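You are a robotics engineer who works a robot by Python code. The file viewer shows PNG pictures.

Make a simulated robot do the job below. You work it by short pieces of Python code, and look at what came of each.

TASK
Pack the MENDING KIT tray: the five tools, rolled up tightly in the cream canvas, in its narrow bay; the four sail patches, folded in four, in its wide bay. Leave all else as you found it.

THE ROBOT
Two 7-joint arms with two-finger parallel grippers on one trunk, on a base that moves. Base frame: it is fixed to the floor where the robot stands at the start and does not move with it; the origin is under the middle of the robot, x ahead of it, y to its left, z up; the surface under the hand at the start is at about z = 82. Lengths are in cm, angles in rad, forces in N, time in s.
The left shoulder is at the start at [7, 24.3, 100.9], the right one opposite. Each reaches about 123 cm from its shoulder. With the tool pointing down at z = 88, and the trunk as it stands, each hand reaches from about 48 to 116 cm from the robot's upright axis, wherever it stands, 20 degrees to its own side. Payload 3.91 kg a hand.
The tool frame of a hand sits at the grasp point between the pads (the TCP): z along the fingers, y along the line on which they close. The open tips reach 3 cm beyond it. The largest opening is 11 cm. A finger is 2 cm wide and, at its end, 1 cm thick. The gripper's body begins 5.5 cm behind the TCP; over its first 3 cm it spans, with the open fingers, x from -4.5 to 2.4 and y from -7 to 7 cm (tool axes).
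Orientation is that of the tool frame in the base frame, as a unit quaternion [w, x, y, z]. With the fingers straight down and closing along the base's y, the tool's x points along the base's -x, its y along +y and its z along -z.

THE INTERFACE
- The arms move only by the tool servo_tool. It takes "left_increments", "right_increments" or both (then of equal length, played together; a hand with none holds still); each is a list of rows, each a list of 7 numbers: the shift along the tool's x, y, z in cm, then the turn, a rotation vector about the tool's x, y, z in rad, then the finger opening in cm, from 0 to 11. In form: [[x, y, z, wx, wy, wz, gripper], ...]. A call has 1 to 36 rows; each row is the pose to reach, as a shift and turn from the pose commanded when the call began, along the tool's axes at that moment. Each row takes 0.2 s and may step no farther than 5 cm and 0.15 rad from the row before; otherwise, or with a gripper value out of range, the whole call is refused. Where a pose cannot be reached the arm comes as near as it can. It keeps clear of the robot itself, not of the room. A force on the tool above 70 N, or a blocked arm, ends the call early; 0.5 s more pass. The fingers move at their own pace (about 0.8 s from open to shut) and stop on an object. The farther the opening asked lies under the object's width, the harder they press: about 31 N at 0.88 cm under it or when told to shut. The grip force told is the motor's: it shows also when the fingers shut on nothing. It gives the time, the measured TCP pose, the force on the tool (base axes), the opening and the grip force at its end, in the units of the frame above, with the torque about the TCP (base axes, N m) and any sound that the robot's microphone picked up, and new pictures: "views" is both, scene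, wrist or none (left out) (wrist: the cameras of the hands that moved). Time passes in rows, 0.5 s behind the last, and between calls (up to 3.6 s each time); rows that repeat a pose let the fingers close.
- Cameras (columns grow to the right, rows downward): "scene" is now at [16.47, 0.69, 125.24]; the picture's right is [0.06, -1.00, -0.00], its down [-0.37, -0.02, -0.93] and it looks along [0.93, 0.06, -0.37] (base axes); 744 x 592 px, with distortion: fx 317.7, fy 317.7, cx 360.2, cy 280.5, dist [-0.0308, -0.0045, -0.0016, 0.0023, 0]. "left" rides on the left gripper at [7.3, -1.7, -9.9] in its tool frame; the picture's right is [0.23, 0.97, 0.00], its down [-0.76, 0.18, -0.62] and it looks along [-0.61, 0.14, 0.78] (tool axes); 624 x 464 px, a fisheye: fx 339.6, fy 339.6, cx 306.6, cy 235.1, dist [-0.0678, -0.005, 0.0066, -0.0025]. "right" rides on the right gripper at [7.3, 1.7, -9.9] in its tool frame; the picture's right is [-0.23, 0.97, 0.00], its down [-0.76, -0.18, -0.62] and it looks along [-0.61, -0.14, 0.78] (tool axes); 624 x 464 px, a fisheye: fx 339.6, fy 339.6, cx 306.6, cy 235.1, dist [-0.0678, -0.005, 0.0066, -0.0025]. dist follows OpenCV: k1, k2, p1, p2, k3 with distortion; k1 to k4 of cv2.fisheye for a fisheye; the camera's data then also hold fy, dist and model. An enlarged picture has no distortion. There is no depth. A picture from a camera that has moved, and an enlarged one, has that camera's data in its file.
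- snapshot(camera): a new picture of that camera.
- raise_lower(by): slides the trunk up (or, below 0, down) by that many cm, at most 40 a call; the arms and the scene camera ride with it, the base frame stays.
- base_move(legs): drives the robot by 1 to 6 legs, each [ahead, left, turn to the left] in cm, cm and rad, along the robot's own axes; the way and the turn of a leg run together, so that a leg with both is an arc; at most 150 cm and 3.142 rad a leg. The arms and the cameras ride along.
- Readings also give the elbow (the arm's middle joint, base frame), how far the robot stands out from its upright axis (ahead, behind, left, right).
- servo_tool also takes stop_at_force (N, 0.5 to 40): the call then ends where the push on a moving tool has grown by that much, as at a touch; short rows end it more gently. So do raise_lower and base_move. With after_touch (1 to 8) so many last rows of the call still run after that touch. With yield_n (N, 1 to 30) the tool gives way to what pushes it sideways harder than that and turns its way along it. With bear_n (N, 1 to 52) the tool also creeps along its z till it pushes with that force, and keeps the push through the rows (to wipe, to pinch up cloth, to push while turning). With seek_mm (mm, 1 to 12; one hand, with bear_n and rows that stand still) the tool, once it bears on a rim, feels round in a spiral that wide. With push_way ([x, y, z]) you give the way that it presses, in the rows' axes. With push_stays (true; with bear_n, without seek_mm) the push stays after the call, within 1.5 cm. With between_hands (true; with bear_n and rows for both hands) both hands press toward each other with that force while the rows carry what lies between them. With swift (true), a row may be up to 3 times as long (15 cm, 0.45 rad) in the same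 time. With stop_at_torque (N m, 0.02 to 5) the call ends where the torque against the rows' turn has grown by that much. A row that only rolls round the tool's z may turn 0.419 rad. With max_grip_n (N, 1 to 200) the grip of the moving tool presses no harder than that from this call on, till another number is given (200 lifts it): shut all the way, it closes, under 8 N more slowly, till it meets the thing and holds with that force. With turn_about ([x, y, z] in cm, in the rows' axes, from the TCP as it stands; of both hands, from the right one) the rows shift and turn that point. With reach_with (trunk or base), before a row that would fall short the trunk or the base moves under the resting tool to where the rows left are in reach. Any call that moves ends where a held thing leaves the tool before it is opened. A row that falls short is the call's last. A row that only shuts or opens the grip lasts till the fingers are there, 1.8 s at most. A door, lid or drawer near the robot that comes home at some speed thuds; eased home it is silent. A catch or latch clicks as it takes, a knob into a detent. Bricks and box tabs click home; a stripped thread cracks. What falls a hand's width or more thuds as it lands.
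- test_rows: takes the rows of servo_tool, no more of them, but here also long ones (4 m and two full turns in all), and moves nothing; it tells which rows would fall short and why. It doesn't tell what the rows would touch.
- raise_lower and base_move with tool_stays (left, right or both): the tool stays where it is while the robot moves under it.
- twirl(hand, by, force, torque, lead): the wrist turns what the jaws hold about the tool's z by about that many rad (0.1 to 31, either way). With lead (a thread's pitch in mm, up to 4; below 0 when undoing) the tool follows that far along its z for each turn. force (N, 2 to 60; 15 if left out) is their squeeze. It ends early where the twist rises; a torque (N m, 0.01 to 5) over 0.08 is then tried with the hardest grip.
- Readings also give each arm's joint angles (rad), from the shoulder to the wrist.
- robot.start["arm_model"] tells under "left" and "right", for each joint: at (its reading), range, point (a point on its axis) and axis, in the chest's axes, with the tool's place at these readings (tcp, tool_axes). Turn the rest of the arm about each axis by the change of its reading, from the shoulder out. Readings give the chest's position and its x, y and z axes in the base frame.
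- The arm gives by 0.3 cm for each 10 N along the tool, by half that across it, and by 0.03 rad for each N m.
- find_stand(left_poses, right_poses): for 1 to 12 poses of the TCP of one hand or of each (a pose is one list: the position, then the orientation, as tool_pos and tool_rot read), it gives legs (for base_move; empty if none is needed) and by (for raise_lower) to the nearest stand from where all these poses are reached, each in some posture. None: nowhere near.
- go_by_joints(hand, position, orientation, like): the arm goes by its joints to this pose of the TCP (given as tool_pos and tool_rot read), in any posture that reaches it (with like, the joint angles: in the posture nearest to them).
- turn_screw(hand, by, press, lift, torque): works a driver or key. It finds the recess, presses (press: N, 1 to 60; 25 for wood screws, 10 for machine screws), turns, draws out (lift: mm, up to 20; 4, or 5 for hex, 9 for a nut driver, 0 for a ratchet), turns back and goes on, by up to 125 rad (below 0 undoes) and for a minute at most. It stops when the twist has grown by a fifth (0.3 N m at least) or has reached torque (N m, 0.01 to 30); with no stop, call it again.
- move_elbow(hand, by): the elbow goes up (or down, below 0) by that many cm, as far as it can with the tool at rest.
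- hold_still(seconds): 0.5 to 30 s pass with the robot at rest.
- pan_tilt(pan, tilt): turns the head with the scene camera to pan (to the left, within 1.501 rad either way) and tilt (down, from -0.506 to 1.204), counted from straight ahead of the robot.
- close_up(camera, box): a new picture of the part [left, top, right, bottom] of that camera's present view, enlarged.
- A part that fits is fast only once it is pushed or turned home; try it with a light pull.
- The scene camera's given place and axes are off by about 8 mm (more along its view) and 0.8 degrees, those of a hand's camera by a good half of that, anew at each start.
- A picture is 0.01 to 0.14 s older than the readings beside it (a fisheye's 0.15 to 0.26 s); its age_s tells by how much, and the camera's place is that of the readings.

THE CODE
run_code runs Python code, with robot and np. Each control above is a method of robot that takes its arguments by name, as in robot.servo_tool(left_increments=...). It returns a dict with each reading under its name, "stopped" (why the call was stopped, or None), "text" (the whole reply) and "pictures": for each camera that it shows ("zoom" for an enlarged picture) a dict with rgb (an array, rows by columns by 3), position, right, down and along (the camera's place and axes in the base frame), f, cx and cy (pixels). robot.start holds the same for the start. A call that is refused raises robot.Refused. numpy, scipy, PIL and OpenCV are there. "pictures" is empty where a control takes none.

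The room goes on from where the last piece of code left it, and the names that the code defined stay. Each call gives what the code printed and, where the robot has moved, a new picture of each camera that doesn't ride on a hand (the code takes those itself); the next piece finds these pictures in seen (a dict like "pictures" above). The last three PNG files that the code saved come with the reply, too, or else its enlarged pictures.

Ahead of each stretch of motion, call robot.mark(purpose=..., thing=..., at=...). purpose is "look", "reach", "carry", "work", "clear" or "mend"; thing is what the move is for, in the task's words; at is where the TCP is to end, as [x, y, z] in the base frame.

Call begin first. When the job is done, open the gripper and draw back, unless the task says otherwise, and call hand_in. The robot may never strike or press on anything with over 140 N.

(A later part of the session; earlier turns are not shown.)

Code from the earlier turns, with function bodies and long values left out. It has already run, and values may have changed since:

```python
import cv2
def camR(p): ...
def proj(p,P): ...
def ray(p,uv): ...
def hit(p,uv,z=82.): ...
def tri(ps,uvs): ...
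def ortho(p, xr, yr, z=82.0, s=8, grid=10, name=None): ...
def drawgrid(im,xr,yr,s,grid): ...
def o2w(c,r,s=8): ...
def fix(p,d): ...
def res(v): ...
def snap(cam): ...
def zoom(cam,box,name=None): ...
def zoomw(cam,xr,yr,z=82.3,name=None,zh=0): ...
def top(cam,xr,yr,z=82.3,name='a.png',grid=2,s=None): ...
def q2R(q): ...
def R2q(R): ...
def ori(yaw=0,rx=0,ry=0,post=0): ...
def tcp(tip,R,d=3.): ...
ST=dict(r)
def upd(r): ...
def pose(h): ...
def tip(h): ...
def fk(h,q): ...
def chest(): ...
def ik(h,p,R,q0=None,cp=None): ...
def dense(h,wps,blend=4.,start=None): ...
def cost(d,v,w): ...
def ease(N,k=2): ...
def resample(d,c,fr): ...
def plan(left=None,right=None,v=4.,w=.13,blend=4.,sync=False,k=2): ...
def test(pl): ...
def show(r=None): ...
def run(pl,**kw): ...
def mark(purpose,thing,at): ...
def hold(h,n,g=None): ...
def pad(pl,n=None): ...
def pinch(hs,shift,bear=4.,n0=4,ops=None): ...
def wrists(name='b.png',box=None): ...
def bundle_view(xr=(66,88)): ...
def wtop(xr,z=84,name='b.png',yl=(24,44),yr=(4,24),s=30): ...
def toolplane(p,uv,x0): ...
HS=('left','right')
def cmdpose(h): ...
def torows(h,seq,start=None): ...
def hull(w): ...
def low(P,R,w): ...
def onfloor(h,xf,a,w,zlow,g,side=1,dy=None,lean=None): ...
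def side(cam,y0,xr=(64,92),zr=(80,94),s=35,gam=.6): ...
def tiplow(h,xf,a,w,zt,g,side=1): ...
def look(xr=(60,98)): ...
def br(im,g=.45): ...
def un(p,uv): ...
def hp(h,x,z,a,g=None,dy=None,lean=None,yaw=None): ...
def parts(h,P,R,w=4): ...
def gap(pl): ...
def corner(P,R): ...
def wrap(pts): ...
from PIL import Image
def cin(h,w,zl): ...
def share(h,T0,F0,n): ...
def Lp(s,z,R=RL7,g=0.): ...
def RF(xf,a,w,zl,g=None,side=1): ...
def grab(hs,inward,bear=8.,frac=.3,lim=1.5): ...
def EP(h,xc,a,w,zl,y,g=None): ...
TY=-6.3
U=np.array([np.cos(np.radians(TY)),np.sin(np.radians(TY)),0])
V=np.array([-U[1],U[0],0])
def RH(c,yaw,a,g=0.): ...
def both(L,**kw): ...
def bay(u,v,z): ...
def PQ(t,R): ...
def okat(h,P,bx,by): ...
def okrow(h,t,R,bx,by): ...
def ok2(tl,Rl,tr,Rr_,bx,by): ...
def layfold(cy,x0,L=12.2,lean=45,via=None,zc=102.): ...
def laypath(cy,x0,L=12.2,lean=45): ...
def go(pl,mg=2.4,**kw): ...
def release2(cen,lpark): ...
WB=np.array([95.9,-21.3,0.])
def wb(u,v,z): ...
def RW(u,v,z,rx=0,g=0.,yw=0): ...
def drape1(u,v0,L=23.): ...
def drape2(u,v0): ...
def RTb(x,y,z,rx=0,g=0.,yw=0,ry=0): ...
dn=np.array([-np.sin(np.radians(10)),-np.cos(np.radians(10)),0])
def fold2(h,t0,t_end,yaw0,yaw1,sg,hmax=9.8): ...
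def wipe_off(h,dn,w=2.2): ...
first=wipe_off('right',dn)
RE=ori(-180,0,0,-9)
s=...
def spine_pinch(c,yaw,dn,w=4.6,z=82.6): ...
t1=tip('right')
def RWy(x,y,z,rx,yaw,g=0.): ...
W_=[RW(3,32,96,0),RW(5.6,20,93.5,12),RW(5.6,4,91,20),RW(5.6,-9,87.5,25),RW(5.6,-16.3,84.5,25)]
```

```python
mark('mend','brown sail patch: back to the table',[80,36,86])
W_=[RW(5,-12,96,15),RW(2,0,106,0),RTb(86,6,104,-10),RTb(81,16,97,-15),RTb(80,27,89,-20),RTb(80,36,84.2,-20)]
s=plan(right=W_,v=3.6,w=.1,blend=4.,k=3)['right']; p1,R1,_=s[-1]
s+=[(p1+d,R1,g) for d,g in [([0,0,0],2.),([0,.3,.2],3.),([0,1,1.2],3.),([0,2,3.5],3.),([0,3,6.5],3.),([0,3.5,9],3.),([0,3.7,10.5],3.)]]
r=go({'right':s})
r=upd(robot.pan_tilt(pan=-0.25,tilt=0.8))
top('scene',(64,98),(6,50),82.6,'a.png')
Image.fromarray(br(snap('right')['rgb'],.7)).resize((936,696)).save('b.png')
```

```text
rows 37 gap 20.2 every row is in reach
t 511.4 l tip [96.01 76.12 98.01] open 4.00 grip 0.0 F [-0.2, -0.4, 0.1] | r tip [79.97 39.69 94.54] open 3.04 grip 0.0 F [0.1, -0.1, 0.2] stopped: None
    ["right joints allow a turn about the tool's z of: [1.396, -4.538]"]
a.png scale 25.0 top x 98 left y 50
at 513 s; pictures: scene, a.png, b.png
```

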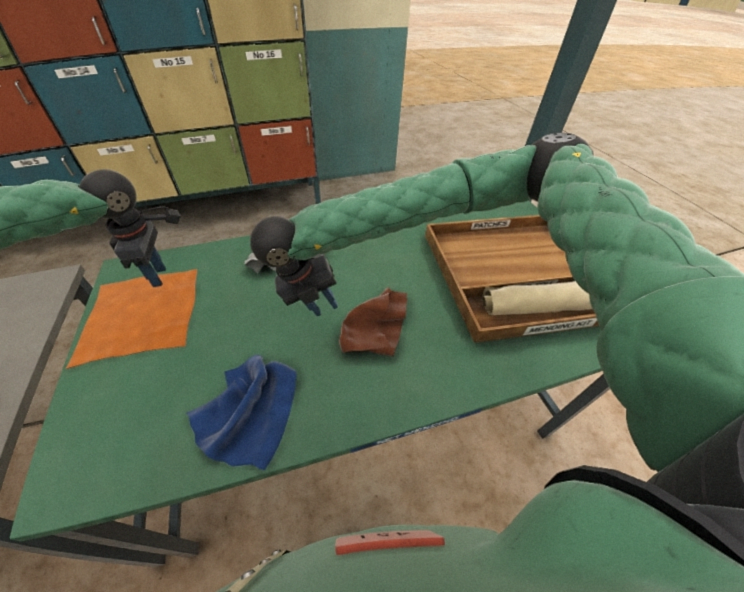

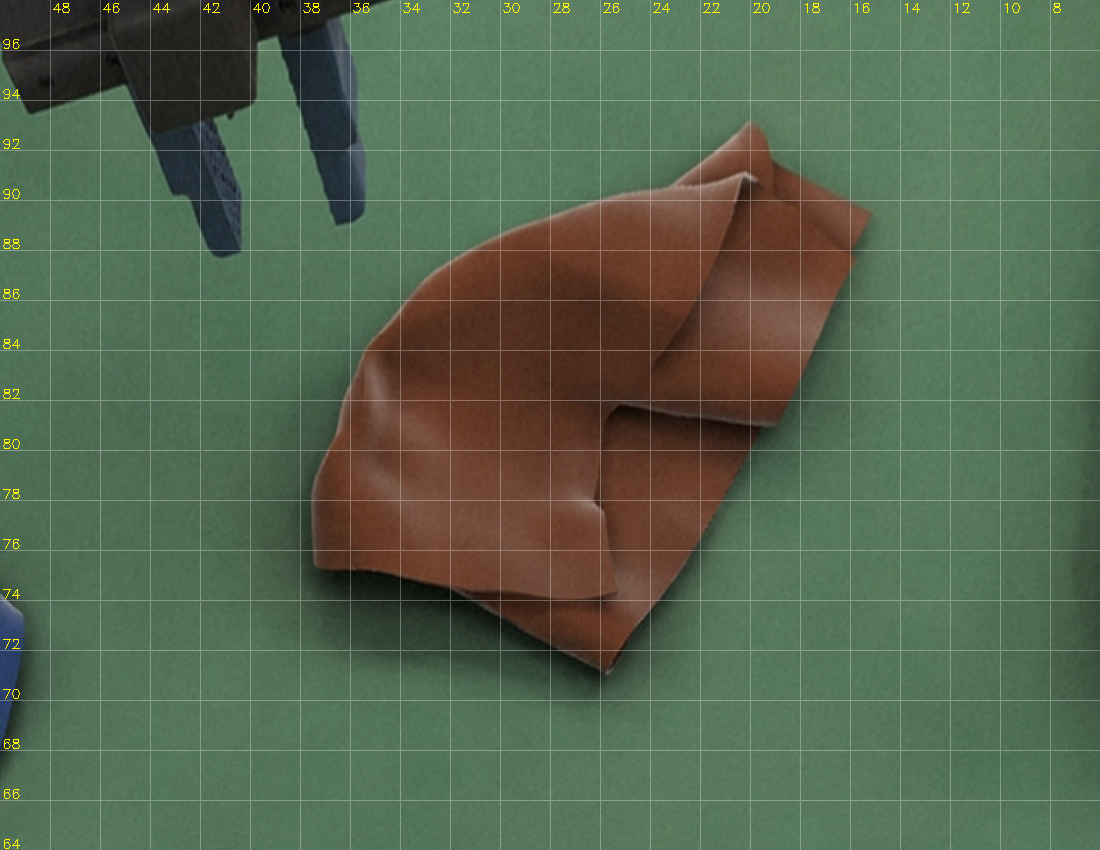

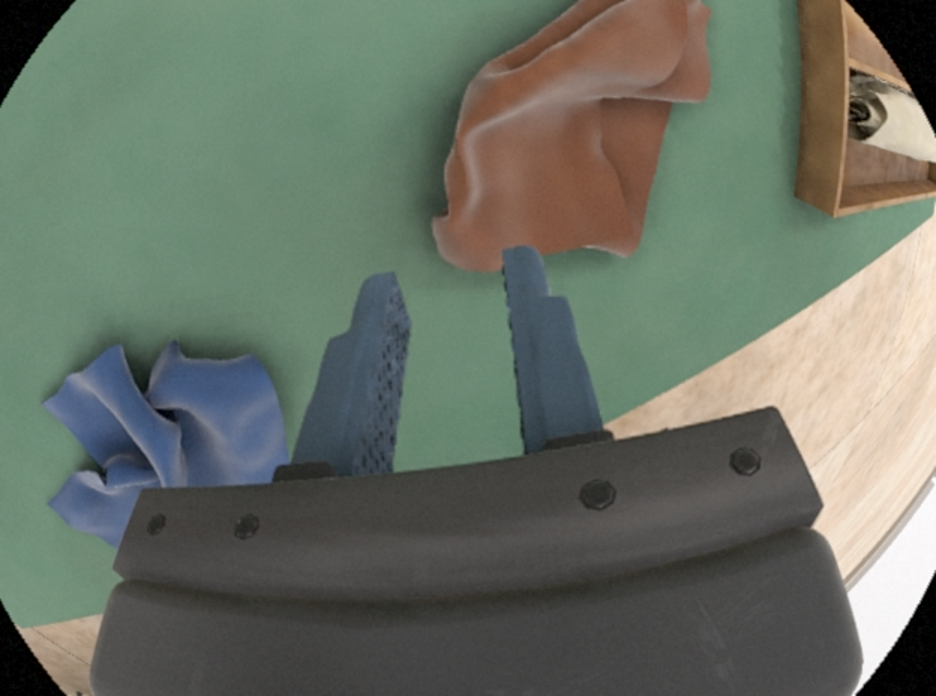

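```python
import inspect
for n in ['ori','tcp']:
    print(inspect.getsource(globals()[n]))
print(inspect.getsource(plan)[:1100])
p=snap('scene'); Image.fromarray(p['rgb']).resize((1116,888)).save('a.png')
ortho(p,(50,135),(-55,108),z=82.3,s=7.5,grid=10,name='b.png')
top('scene',(64,100),(8,46),name='c.png')
print(ST['robot x, y, heading'],ST['trunk travel left (down, up)'],ST['stands out'],p['position'])
```

```text
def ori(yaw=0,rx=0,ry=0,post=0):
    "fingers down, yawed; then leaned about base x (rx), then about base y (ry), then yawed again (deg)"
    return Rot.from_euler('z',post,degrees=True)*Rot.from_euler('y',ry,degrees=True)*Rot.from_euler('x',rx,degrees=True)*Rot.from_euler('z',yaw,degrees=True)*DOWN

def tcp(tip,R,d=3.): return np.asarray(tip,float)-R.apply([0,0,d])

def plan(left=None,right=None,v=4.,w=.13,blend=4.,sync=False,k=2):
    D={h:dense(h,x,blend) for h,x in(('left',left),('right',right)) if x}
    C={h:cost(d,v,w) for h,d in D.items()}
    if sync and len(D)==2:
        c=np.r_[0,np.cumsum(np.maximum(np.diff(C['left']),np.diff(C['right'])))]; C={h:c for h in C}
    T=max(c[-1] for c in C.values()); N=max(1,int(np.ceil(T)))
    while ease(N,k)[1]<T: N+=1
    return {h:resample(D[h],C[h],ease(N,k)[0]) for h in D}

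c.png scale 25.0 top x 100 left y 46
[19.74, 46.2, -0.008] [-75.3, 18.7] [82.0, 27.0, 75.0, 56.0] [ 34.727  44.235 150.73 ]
at 513 s; pictures: a.png, b.png, c.png
```

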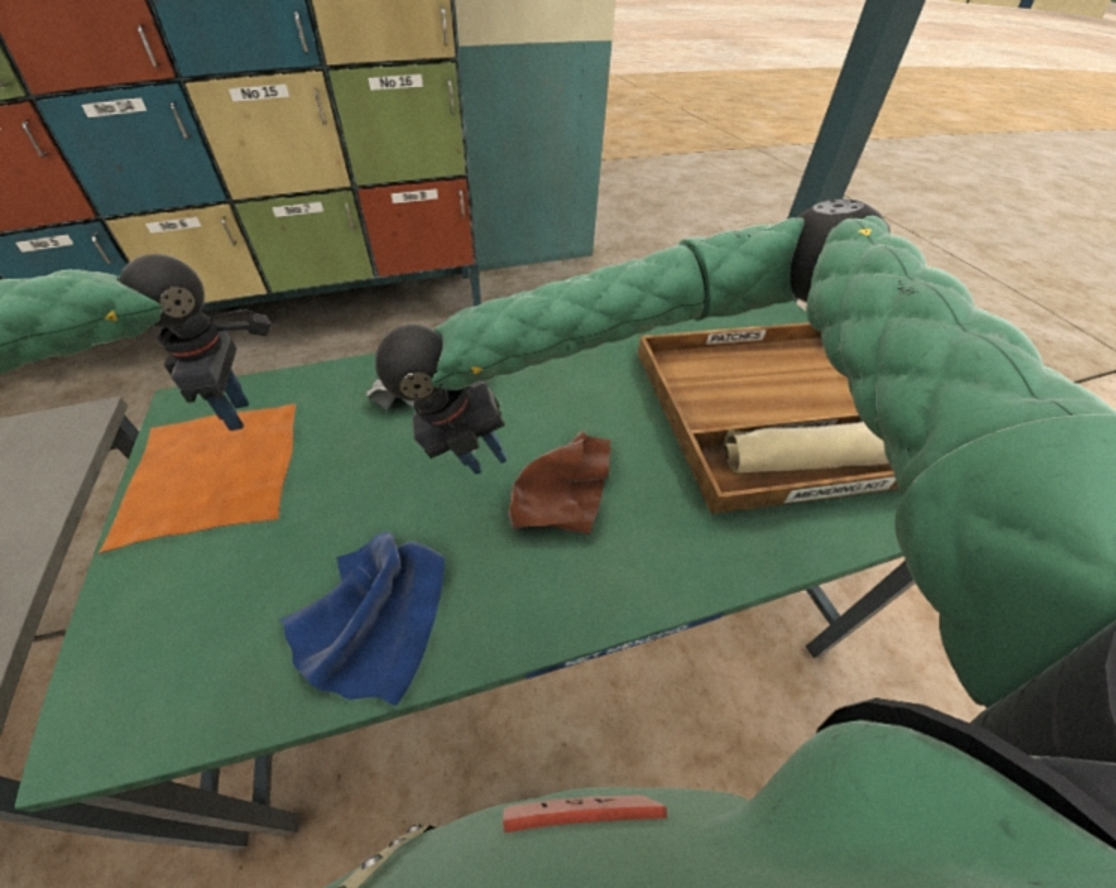

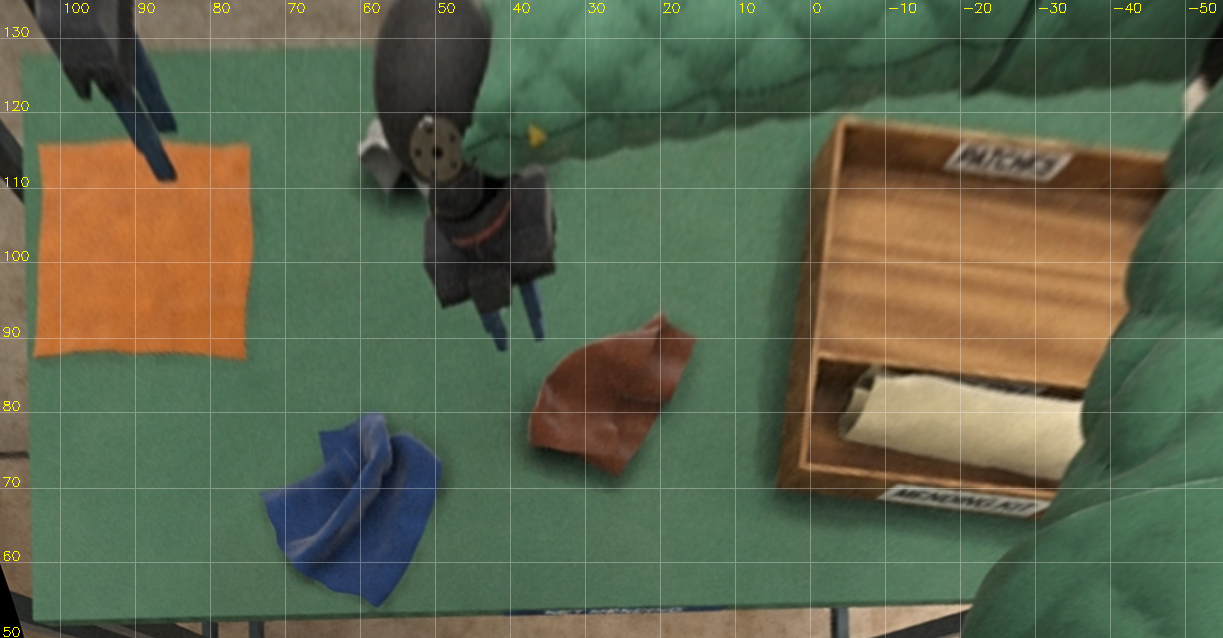

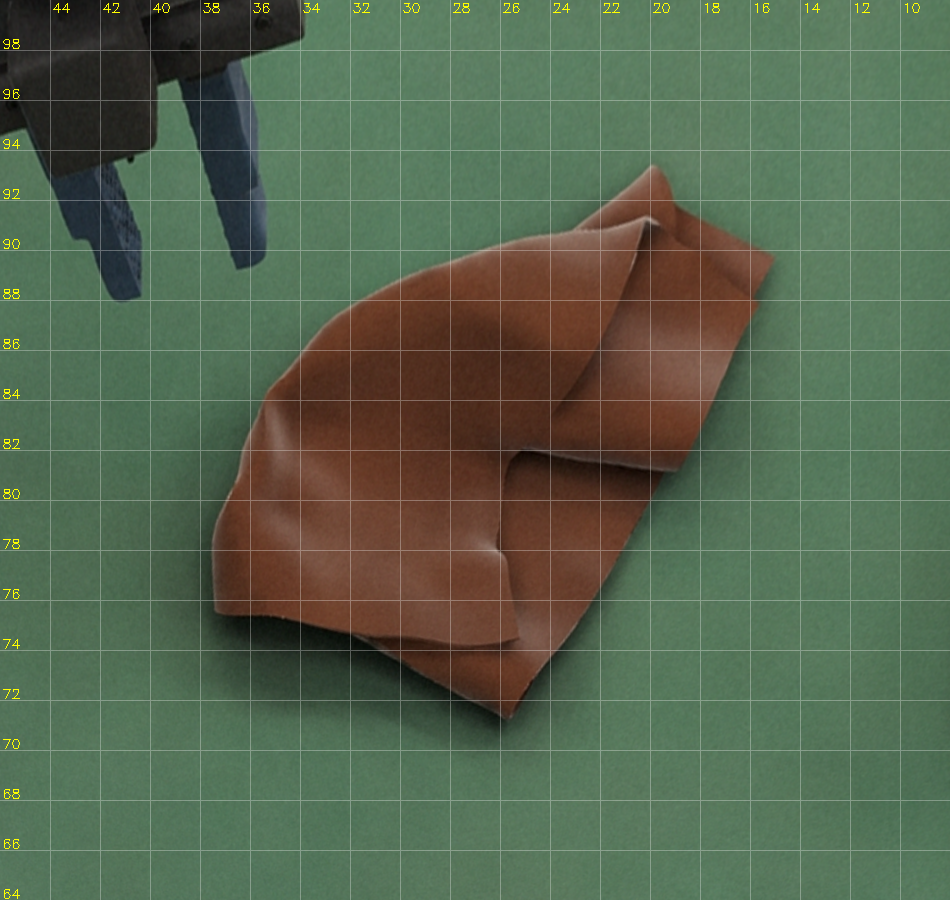

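```python
B0=np.array(ST['robot x, y, heading'])
p=top('scene',(83,120),(70,108),name='a.png')
RL,RR=ori(90),ori(-90)
mark('reach','orange sail patch',tcp([101.5,77.5,82.6],RR))
pl=plan(left=[(tcp([101.7,101.2,87],RL),RL,4.)],right=[(tcp([92,60,96],ori(-130,-5)),ori(-130,-5),4.),(tcp([101.5,77.5,87],RR),RR,4.)],v=4.5,w=.14)
pl=pad(pl); r=go(pl)
wtop((84,119),z=82.2,name='b.png',yl=(88,108),yr=(70,90),s=25)
wrists('c.png')
```

```text
a.png scale 24.32 top x 120 left y 108
rows 14 gap 5.7 every row is in reach
t 515.8 l tip [101.66 101.21  87.06] open 4.00 grip 0.0 F [-0.4, -0.3, -0.1] | r tip [101.37  77.51  86.9 ] open 4.06 grip 0.0 F [0.4, -0.3, 0.3] stopped: None
    ["left joints allow a turn about the tool's z of: [1.745, -4.189]", "right joints allow a turn about the tool's z of: [3.491, -2.443]"]
at 516 s; pictures: scene, a.png, b.png, c.png
```

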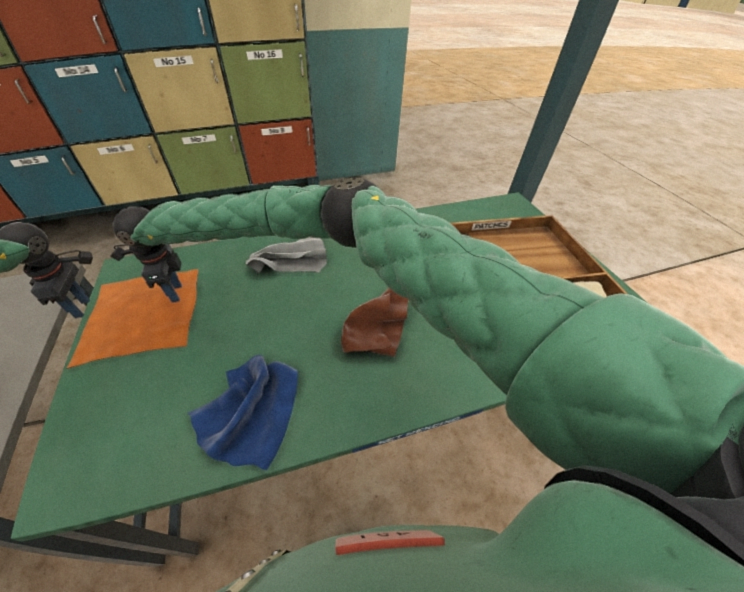

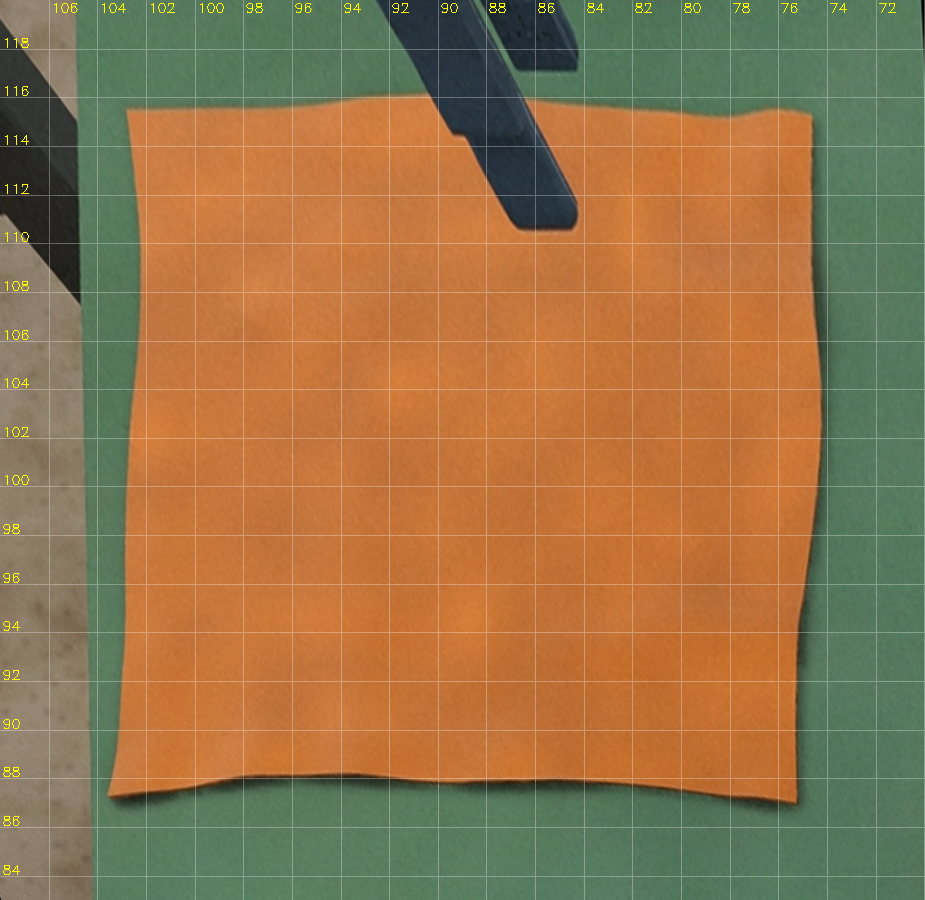

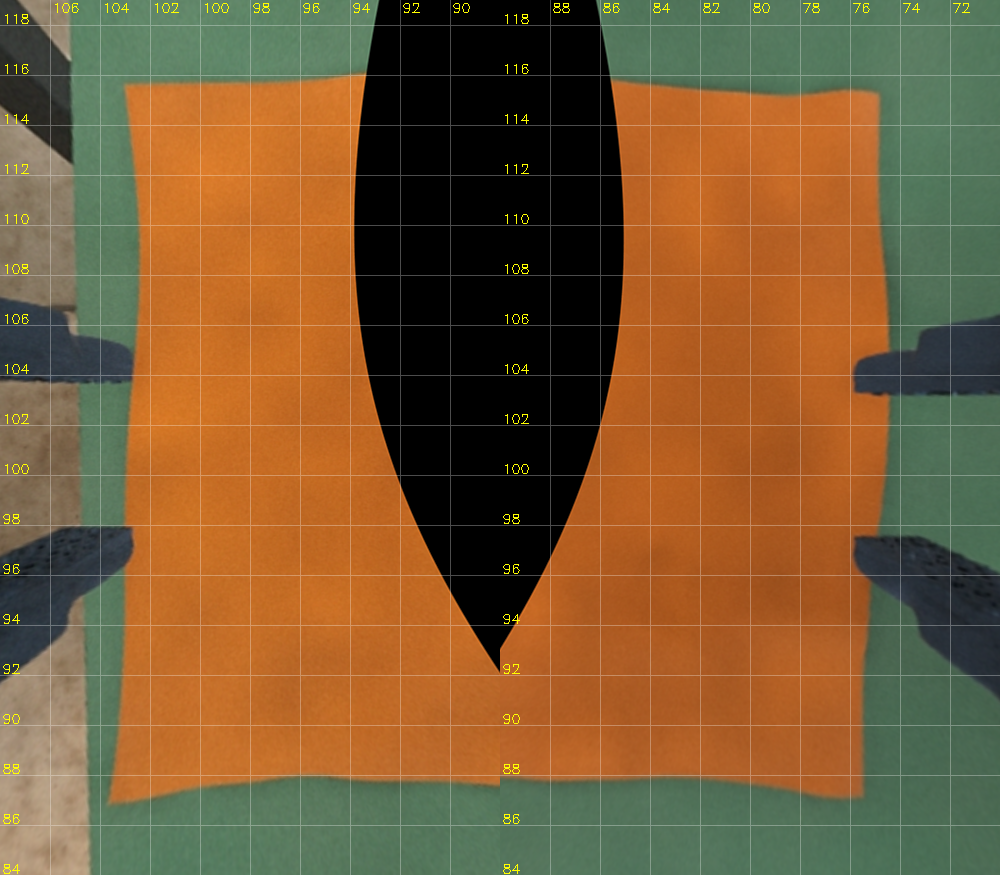

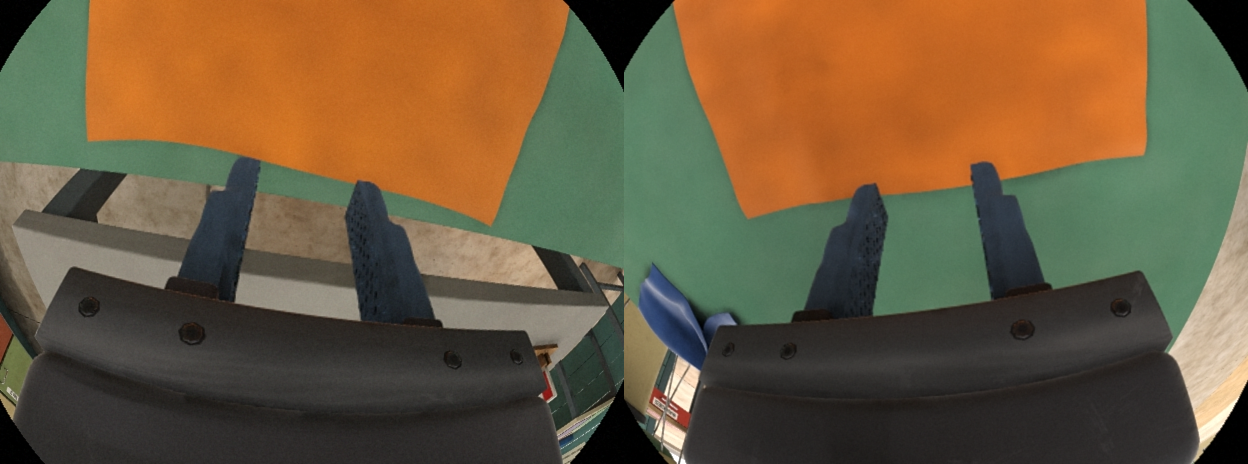

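```python
mark('reach','orange sail patch',tcp([101.3,76.6,82.2],RR))
pl=plan(left=[(tcp([101.45,100.9,84],RL),RL,4.),(tcp([101.45,100.9,82.6],RL),RL,4.)],right=[(tcp([101.3,76.6,84],RR),RR,4.),(tcp([101.3,76.6,82.6],RR),RR,4.)],v=2,blend=1,sync=True)
r=go(pad(pl,len(pl['left'])+1))
r=grab(HS,{'left':np.array([1.,0,0]),'right':np.array([1.,0,0])},bear=8,frac=0)
print(ST['left_opening'],ST['right_opening'])
wrists('b.png')
```

```text
rows 6 gap 5.7 every row is in reach
t 517.6 l tip [101.52 100.94  82.55] open 4.00 grip 0.0 F [-0.7, -0.5, 0.1] | r tip [101.38  76.59  82.63] open 4.06 grip 0.0 F [0.1, 0.0, 0.1] stopped: None
    ["left joints allow a turn about the tool's z of: [1.745, -4.189]", "right joints allow a turn about the tool's z of: [3.491, -2.443]"]
t 518.6 l tip [101.49 100.94  82.19] open 4.00 grip 0.0 F [-0.4, 0.3, 7.2] | r tip [101.34  76.63  82.17] open 4.06 grip 0.0 F [-0.9, -0.6, 11.1] stopped: None
    ['left_mean force: [-0.36, 0.02, 3.87]', 'right_mean force: [0.66, 0.03, 2.98]', "left joints allow a turn about the tool's z of: [1.745, -4.189]", "right joints allow a turn about the tool's z of: [3.491, -2.443]"]
{'left': (-1.99, array([0.3, 0.8, 7.1])), 'right': (-1.07, array([-1. , -0.6, 11. ]))}
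t 519.5 l tip [101.55 100.95  82.18] open 3.98 grip 0.0 F [-0.1, 0.9, 6.8] | r tip [101.32  76.66  82.18] open 4.06 grip 0.1 F [0.5, -1.4, 6.3] stopped: None
    ['left_mean force: [-1.25, -0.14, 7.09]', 'right_mean force: [0.4, -0.56, 5.92]', "left joints allow a turn about the tool's z of: [1.745, -4.189]", "right joints allow a turn about the tool's z of: [3.491, -2.443]"]
{'left': (-0.06, array([0.6, 1.4, 6.7])), 'right': (-0.03, array([ 0.4, -1.4,  6.2]))}
t 526.5 l tip [101.58 100.93  82.18] open 0.31 grip 6.3 F [1.0, 0.2, 9.7] | r tip [101.35  76.62  82.18] open 0.31 grip 6.9 F [-0.6, 1.2, 5.7] stopped: None
    ['left_mean force: [0.55, -1.33, 7.92]', 'right_mean force: [0.52, 0.62, 7.96]', "left joints allow a turn about the tool's z of: [1.745, -4.189]", "right joints allow a turn about the tool's z of: [3.491, -2.443]"]
0.31 0.31
at 527 s; pictures: scene, b.png
```

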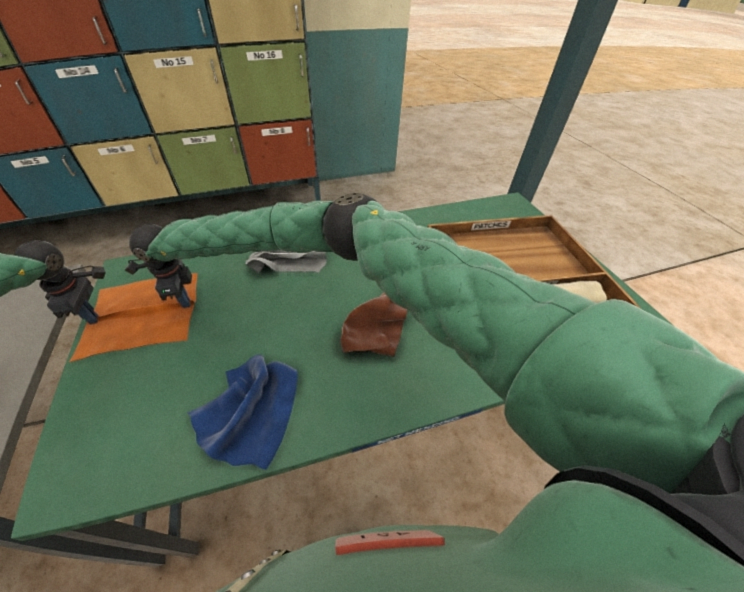

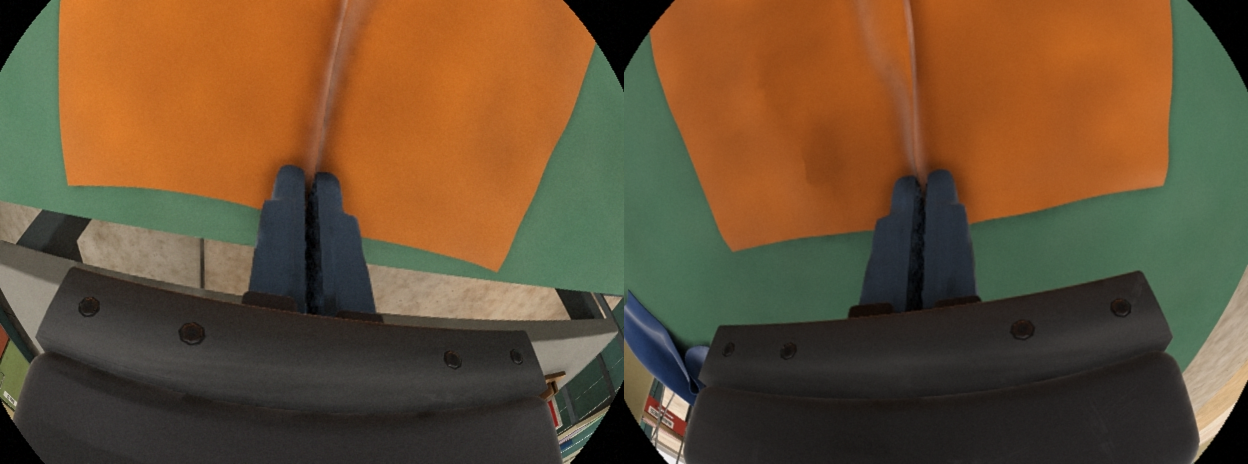

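```python
SP=12.15
mark('work','orange sail patch: fold in half',[101,76.6,106])
r=go(both([RH([101.4,88.8,96],0,0),RH([101.4,86,103],0,0),RH([101.4,74,104],0,0)],v=3,blend=5,k=3))
def RHb(u,v,z,a,g=0.): return RH(wb(u,v,z),TY,a,g)
def okb(D,bx,by):
    d=np.array([bx-B0[0],by-B0[1],0]); 
    r=robot.test_rows(**{h+'_increments':torows(h,[(x[h][0]-d,x[h][1],0.) for x in D]) for h in HS})
    return 'Y' if r['text'].startswith('every row') else r['text'][:160].replace('\n',' ')
B0=np.array(ST['robot x, y, heading'])
for by in (20,12,5,-2):
    print(by,'far',okb([RHb(0,-5,104,0),RHb(18,-5,100,0),RHb(8,-5,92,-10),RHb(1,-5,84,-22)],19.75,by))
    print(by,'near',okb([RHb(0,-5,104,0),RHb(-18,-5,101,0),RHb(-8,-5,92,10),RHb(-1,-5,84,22)],19.75,by))
zoomw('scene',(90,112),(55,92),z=90,zh=16,name='a.png')
```

```text
rows 14 gap 6.3 every row is in reach
t 529.8 l tip [101.42  86.12 103.94] open 0.31 grip 6.0 F [-0.5, -1.1, 0.1] | r tip [101.26  61.78 103.87] open 0.31 grip 6.6 F [0.3, 0.7, -0.1] stopped: None
    ["left joints allow a turn about the tool's z of: [2.094, -3.84]", "right joints allow a turn about the tool's z of: [3.316, -2.618]"]
20 far left hand would fall short: row 2 (row 2: joint 2 at its end (1 is at the shoulder); short by 4.3 cm and 0.0 rad; another posture of the arm reaches the last po
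20 near Y
12 far Y
12 near Y
5 far Y
5 near Y
-2 far Y
-2 near Y
at 531 s; pictures: scene, a.png
```

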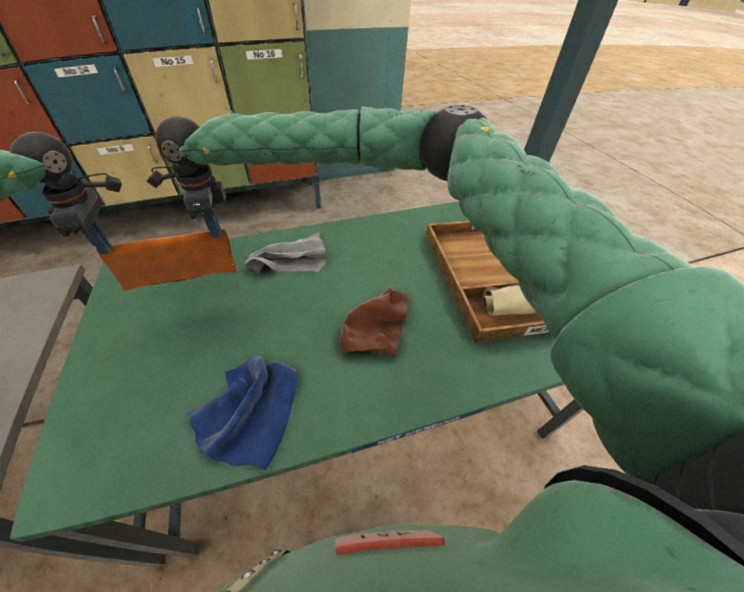

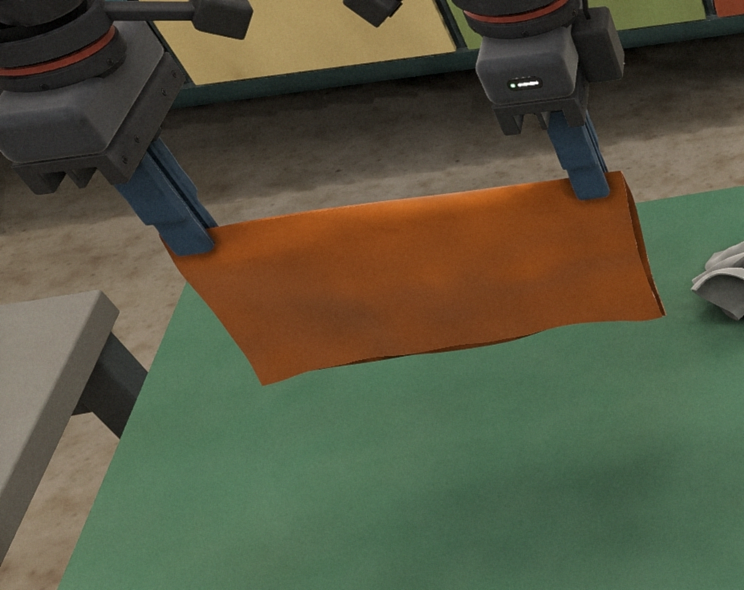

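```python
mark('carry','orange sail patch',wb(1.3,-16.5,87))
r=upd(robot.base_move(legs=[[0.3,-38,0]])); print(r['stopped'],ST['robot x, y, heading'])
B0=np.array(ST['robot x, y, heading'])
vc=-4.4
r=go(both([RH([108,5,104],-3,0),RHb(18.5,vc,103,0),RHb(18.5,vc,98.5,0)],v=3.2,blend=4,k=3))
r=upd(robot.pan_tilt(pan=-0.3,tilt=0.75))
zoomw('scene',(80,120),(-48,2),z=83,zh=16,name='a.png')
wrists('b.png')
```

```text
None [20.12, 8.2, -0.015]
rows 25 gap 6.3 every row is in reach
t 541.2 l tip [115.19 -15.7   98.52] open 0.31 grip 5.8 F [-0.6, -0.6, 0.2] | r tip [112.51 -39.68  98.46] open 0.31 grip 6.7 F [0.0, 0.2, -0.2] stopped: None
    ["left joints allow a turn about the tool's z of: [2.094, -3.84]", "right joints allow a turn about the tool's z of: [4.014, -1.92]"]
at 543 s; pictures: scene, a.png, b.png
```

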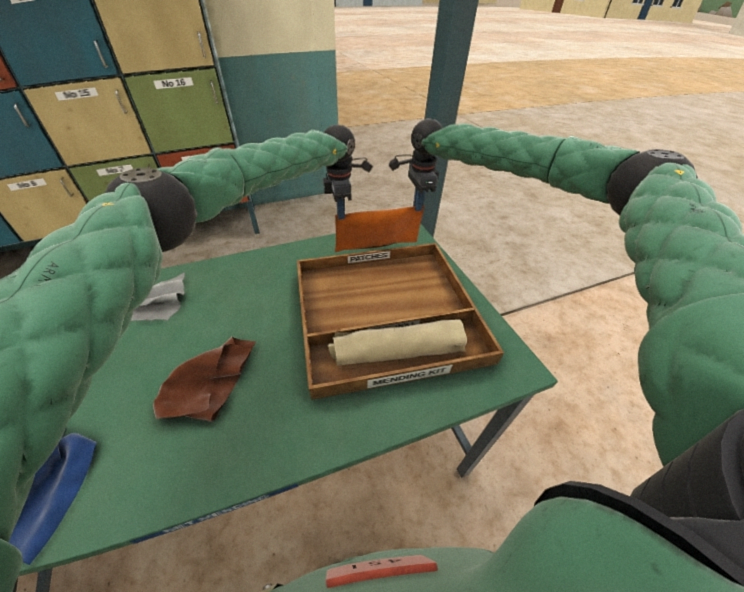

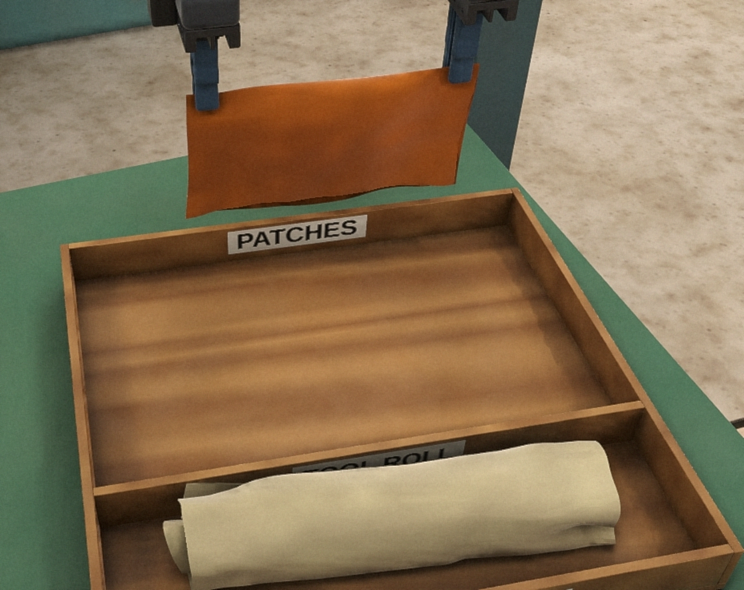

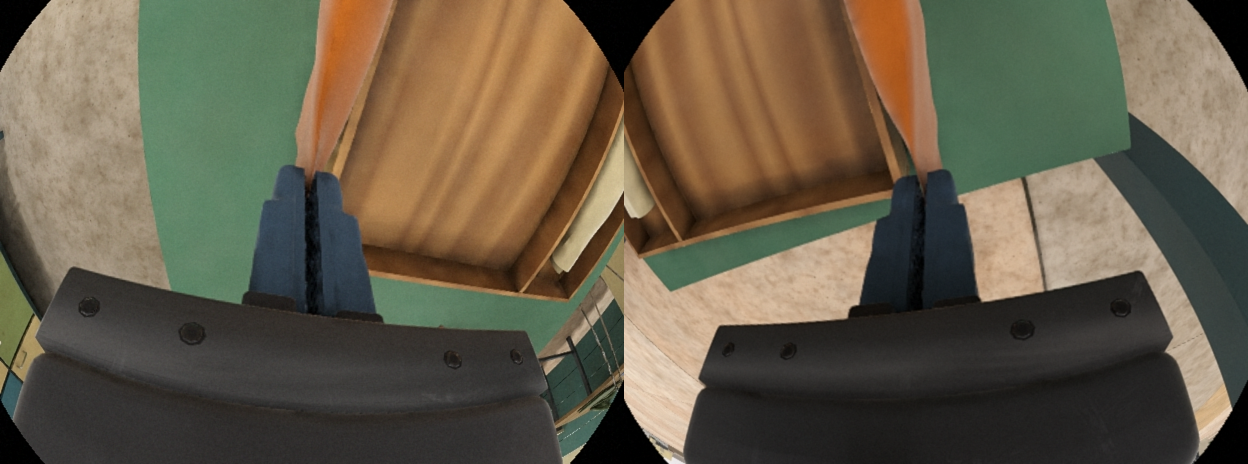

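```python
def baypath(vc,sg,uend=1.4,zend=84.1,lean=30):
    "sg=+1: far row (hands travel toward -u)"
    return [RHb(sg*16,vc,96.5,0),RHb(sg*12,vc,94.5,-sg*6),RHb(sg*7,vc,91,-sg*16),RHb(sg*(uend+1.9),vc,86.6,-sg*(lean-4)),RHb(sg*uend,vc,zend,-sg*lean)]
r=go(both(baypath(vc,1),v=1.8,w=.1,blend=2.5,k=3))
zoomw('scene',(80,116),(-48,2),z=83,zh=10,name='a.png')
wrists('b.png')
```

```text
rows 17 gap 6.1 every row is in reach
t 547.2 l tip [ 98.08 -13.67  84.11] open 0.31 grip 6.1 F [-1.2, -1.8, 0.9] | r tip [ 95.47 -37.89  84.11] open 0.31 grip 6.7 F [0.3, 0.7, -0.1] stopped: None
    ["left joints allow a turn about the tool's z of: [3.316, -3.491]", "right joints allow a turn about the tool's z of: [3.665, -2.793]"]
at 547 s; pictures: scene, a.png, b.png
```

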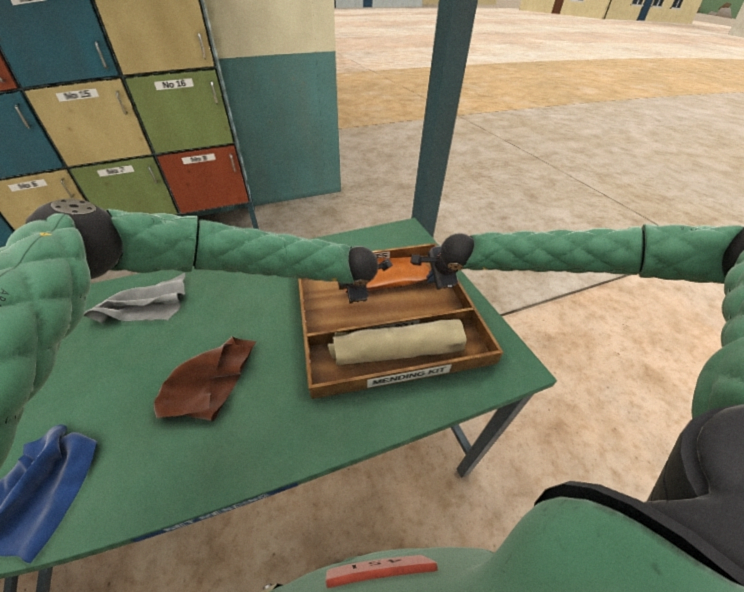

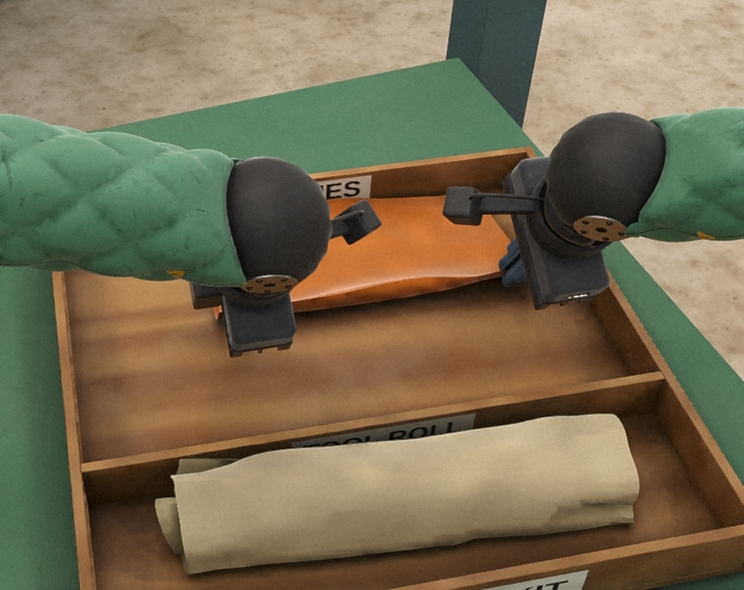

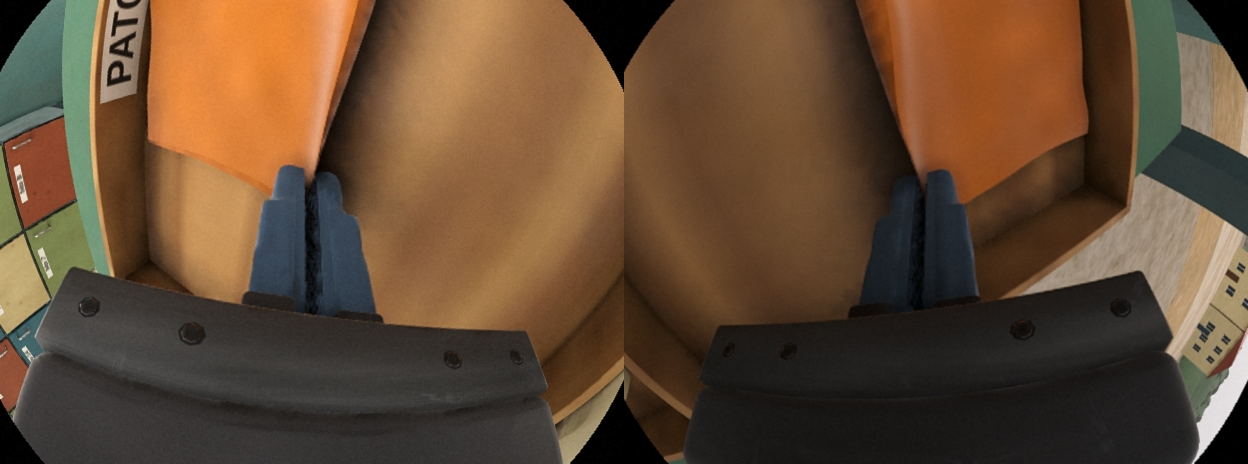

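```python
def bortho(p,ur,vr,z=83.,s=30,grid=2):
    us=np.arange(ur[1],ur[0],-1/s); vs=np.arange(vr[1],vr[0],-1/s)
    Vv,Uu=np.meshgrid(vs,us); P=WB+Uu[...,None]*U+Vv[...,None]*V+[0,0,z]
    uv=proj(p,P).astype(np.float32)
    im=cv2.remap(np.ascontiguousarray(p['rgb']),uv[...,0],uv[...,1],cv2.INTER_CUBIC)
    return drawgrid(im,ur,vr,s,grid)
def btop(cam,ur=(-16,17),vr=(-24,24),z=83.,name='a.png',s=24):
    if cam=='scene':
        c=np.array([wb(u,v,z) for u in ur for v in vr]); p=zoomw(cam,(c[:,0].min(),c[:,0].max()),(c[:,1].min(),c[:,1].max()),z)
    else: p=snap(cam)
    im=bortho(p,ur,vr,z,s)
    if name: Image.fromarray(im).save(name)
    return im
Image.fromarray(np.hstack([btop('left',(-4,18),(0,16),83,None,34),btop('right',(-4,18),(-25,-9),83,None,34)])).save('a.png')
print(WB,U,V)
```

```text
[ 95.9 -21.3   0. ] [ 0.994 -0.11   0.   ] [0.11  0.994 0.   ]
at 547 s; pictures: a.png
```

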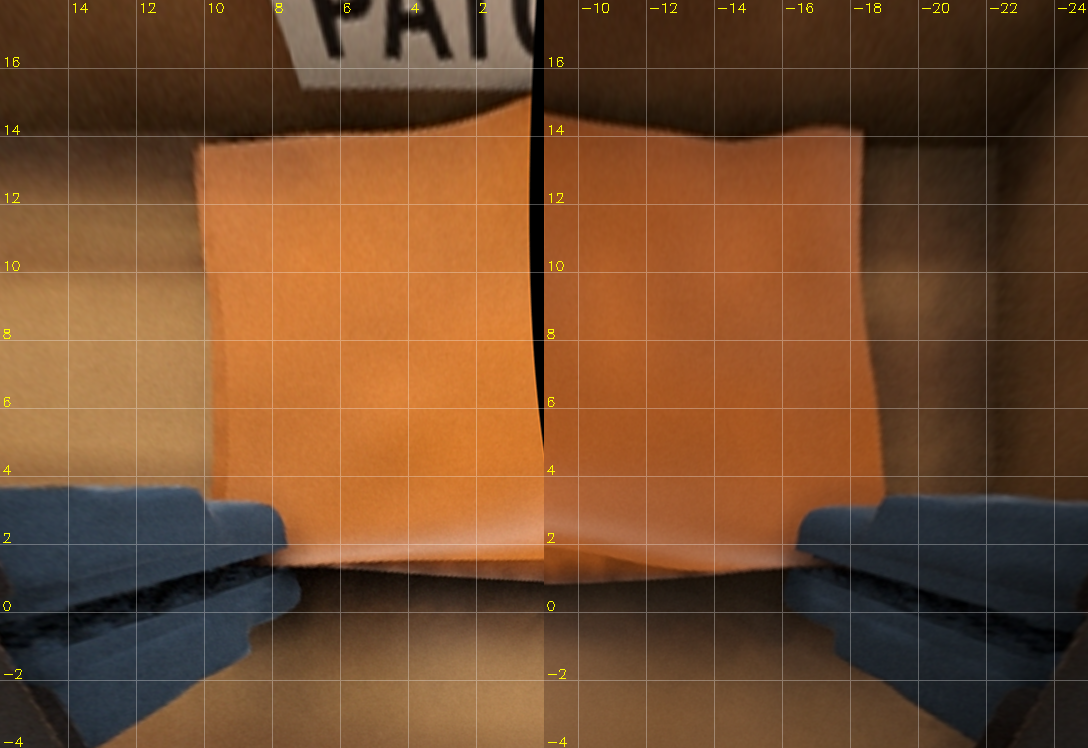

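```python
def relbay(lwp,rwp):
    out={}
    for h,wp in (('left',lwp),('right',rwp)):
        p1,R1=pose(h); bk=-R1.apply([0,0,1.])
        first=[(p1+[0,0,.1],R1,1.3),(p1+[0,0,.2]+bk*.2,R1,2.2),(p1+[0,0,.3]+bk*.6,R1,2.2)]
        s=plan(**{h:[first[-1],(p1+[0,0,.3]+bk*4,R1,2.2)]+wp},v=3.4,w=.145,blend=2.5)[h]
        out[h]=first[:2]+s
    return pad(out)
r=go(both([RHb(0.4,vc,84.0,-30)],v=.6,k=1))
mark('reach','orange sail patch: end of the strip',RW(6.3,9,85.5)[0])
pl=relbay([(tcp([92,5,98],ori(90)),ori(90),4.),(tcp([84,26,96],ori(90)),ori(90),4.)],
          [RW(2,-12,91,0,3.,45),RW(6.3,4,90,0,4.2,10),RW(6.3,9,86.5,0,4.2)])
r=go(pl)
btop('scene',name='a.png'); btop('right',(-4,17),(-8,18),83,'b.png',36); wrists('c.png')
```

```text
rows 3 gap 6.3 every row is in reach
t 548.1 l tip [ 97.17 -13.57  83.95] open 0.31 grip 6.1 F [-0.7, -1.8, 0.3] | r tip [ 94.44 -37.77  83.98] open 0.31 grip 7.1 F [0.4, 0.6, 0.2] stopped: None
    ["left joints allow a turn about the tool's z of: [3.491, -3.491]", "right joints allow a turn about the tool's z of: [3.665, -2.967]"]
rows 19 gap 6.4 every row is in reach
t 553.1 l tip [84.04 26.11 95.96] open 4.00 grip 0.1 F [-0.9, -0.6, 0.5] | r tip [103.25 -12.97  86.44] open 4.21 grip 0.1 F [0.7, 0.0, 0.4] stopped: None
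    ["left joints allow a turn about the tool's z of: [2.618, -3.316]", "right joints allow a turn about the tool's z of: [2.094, -4.014]"]
at 553 s; pictures: scene, a.png, b.png, c.png
```

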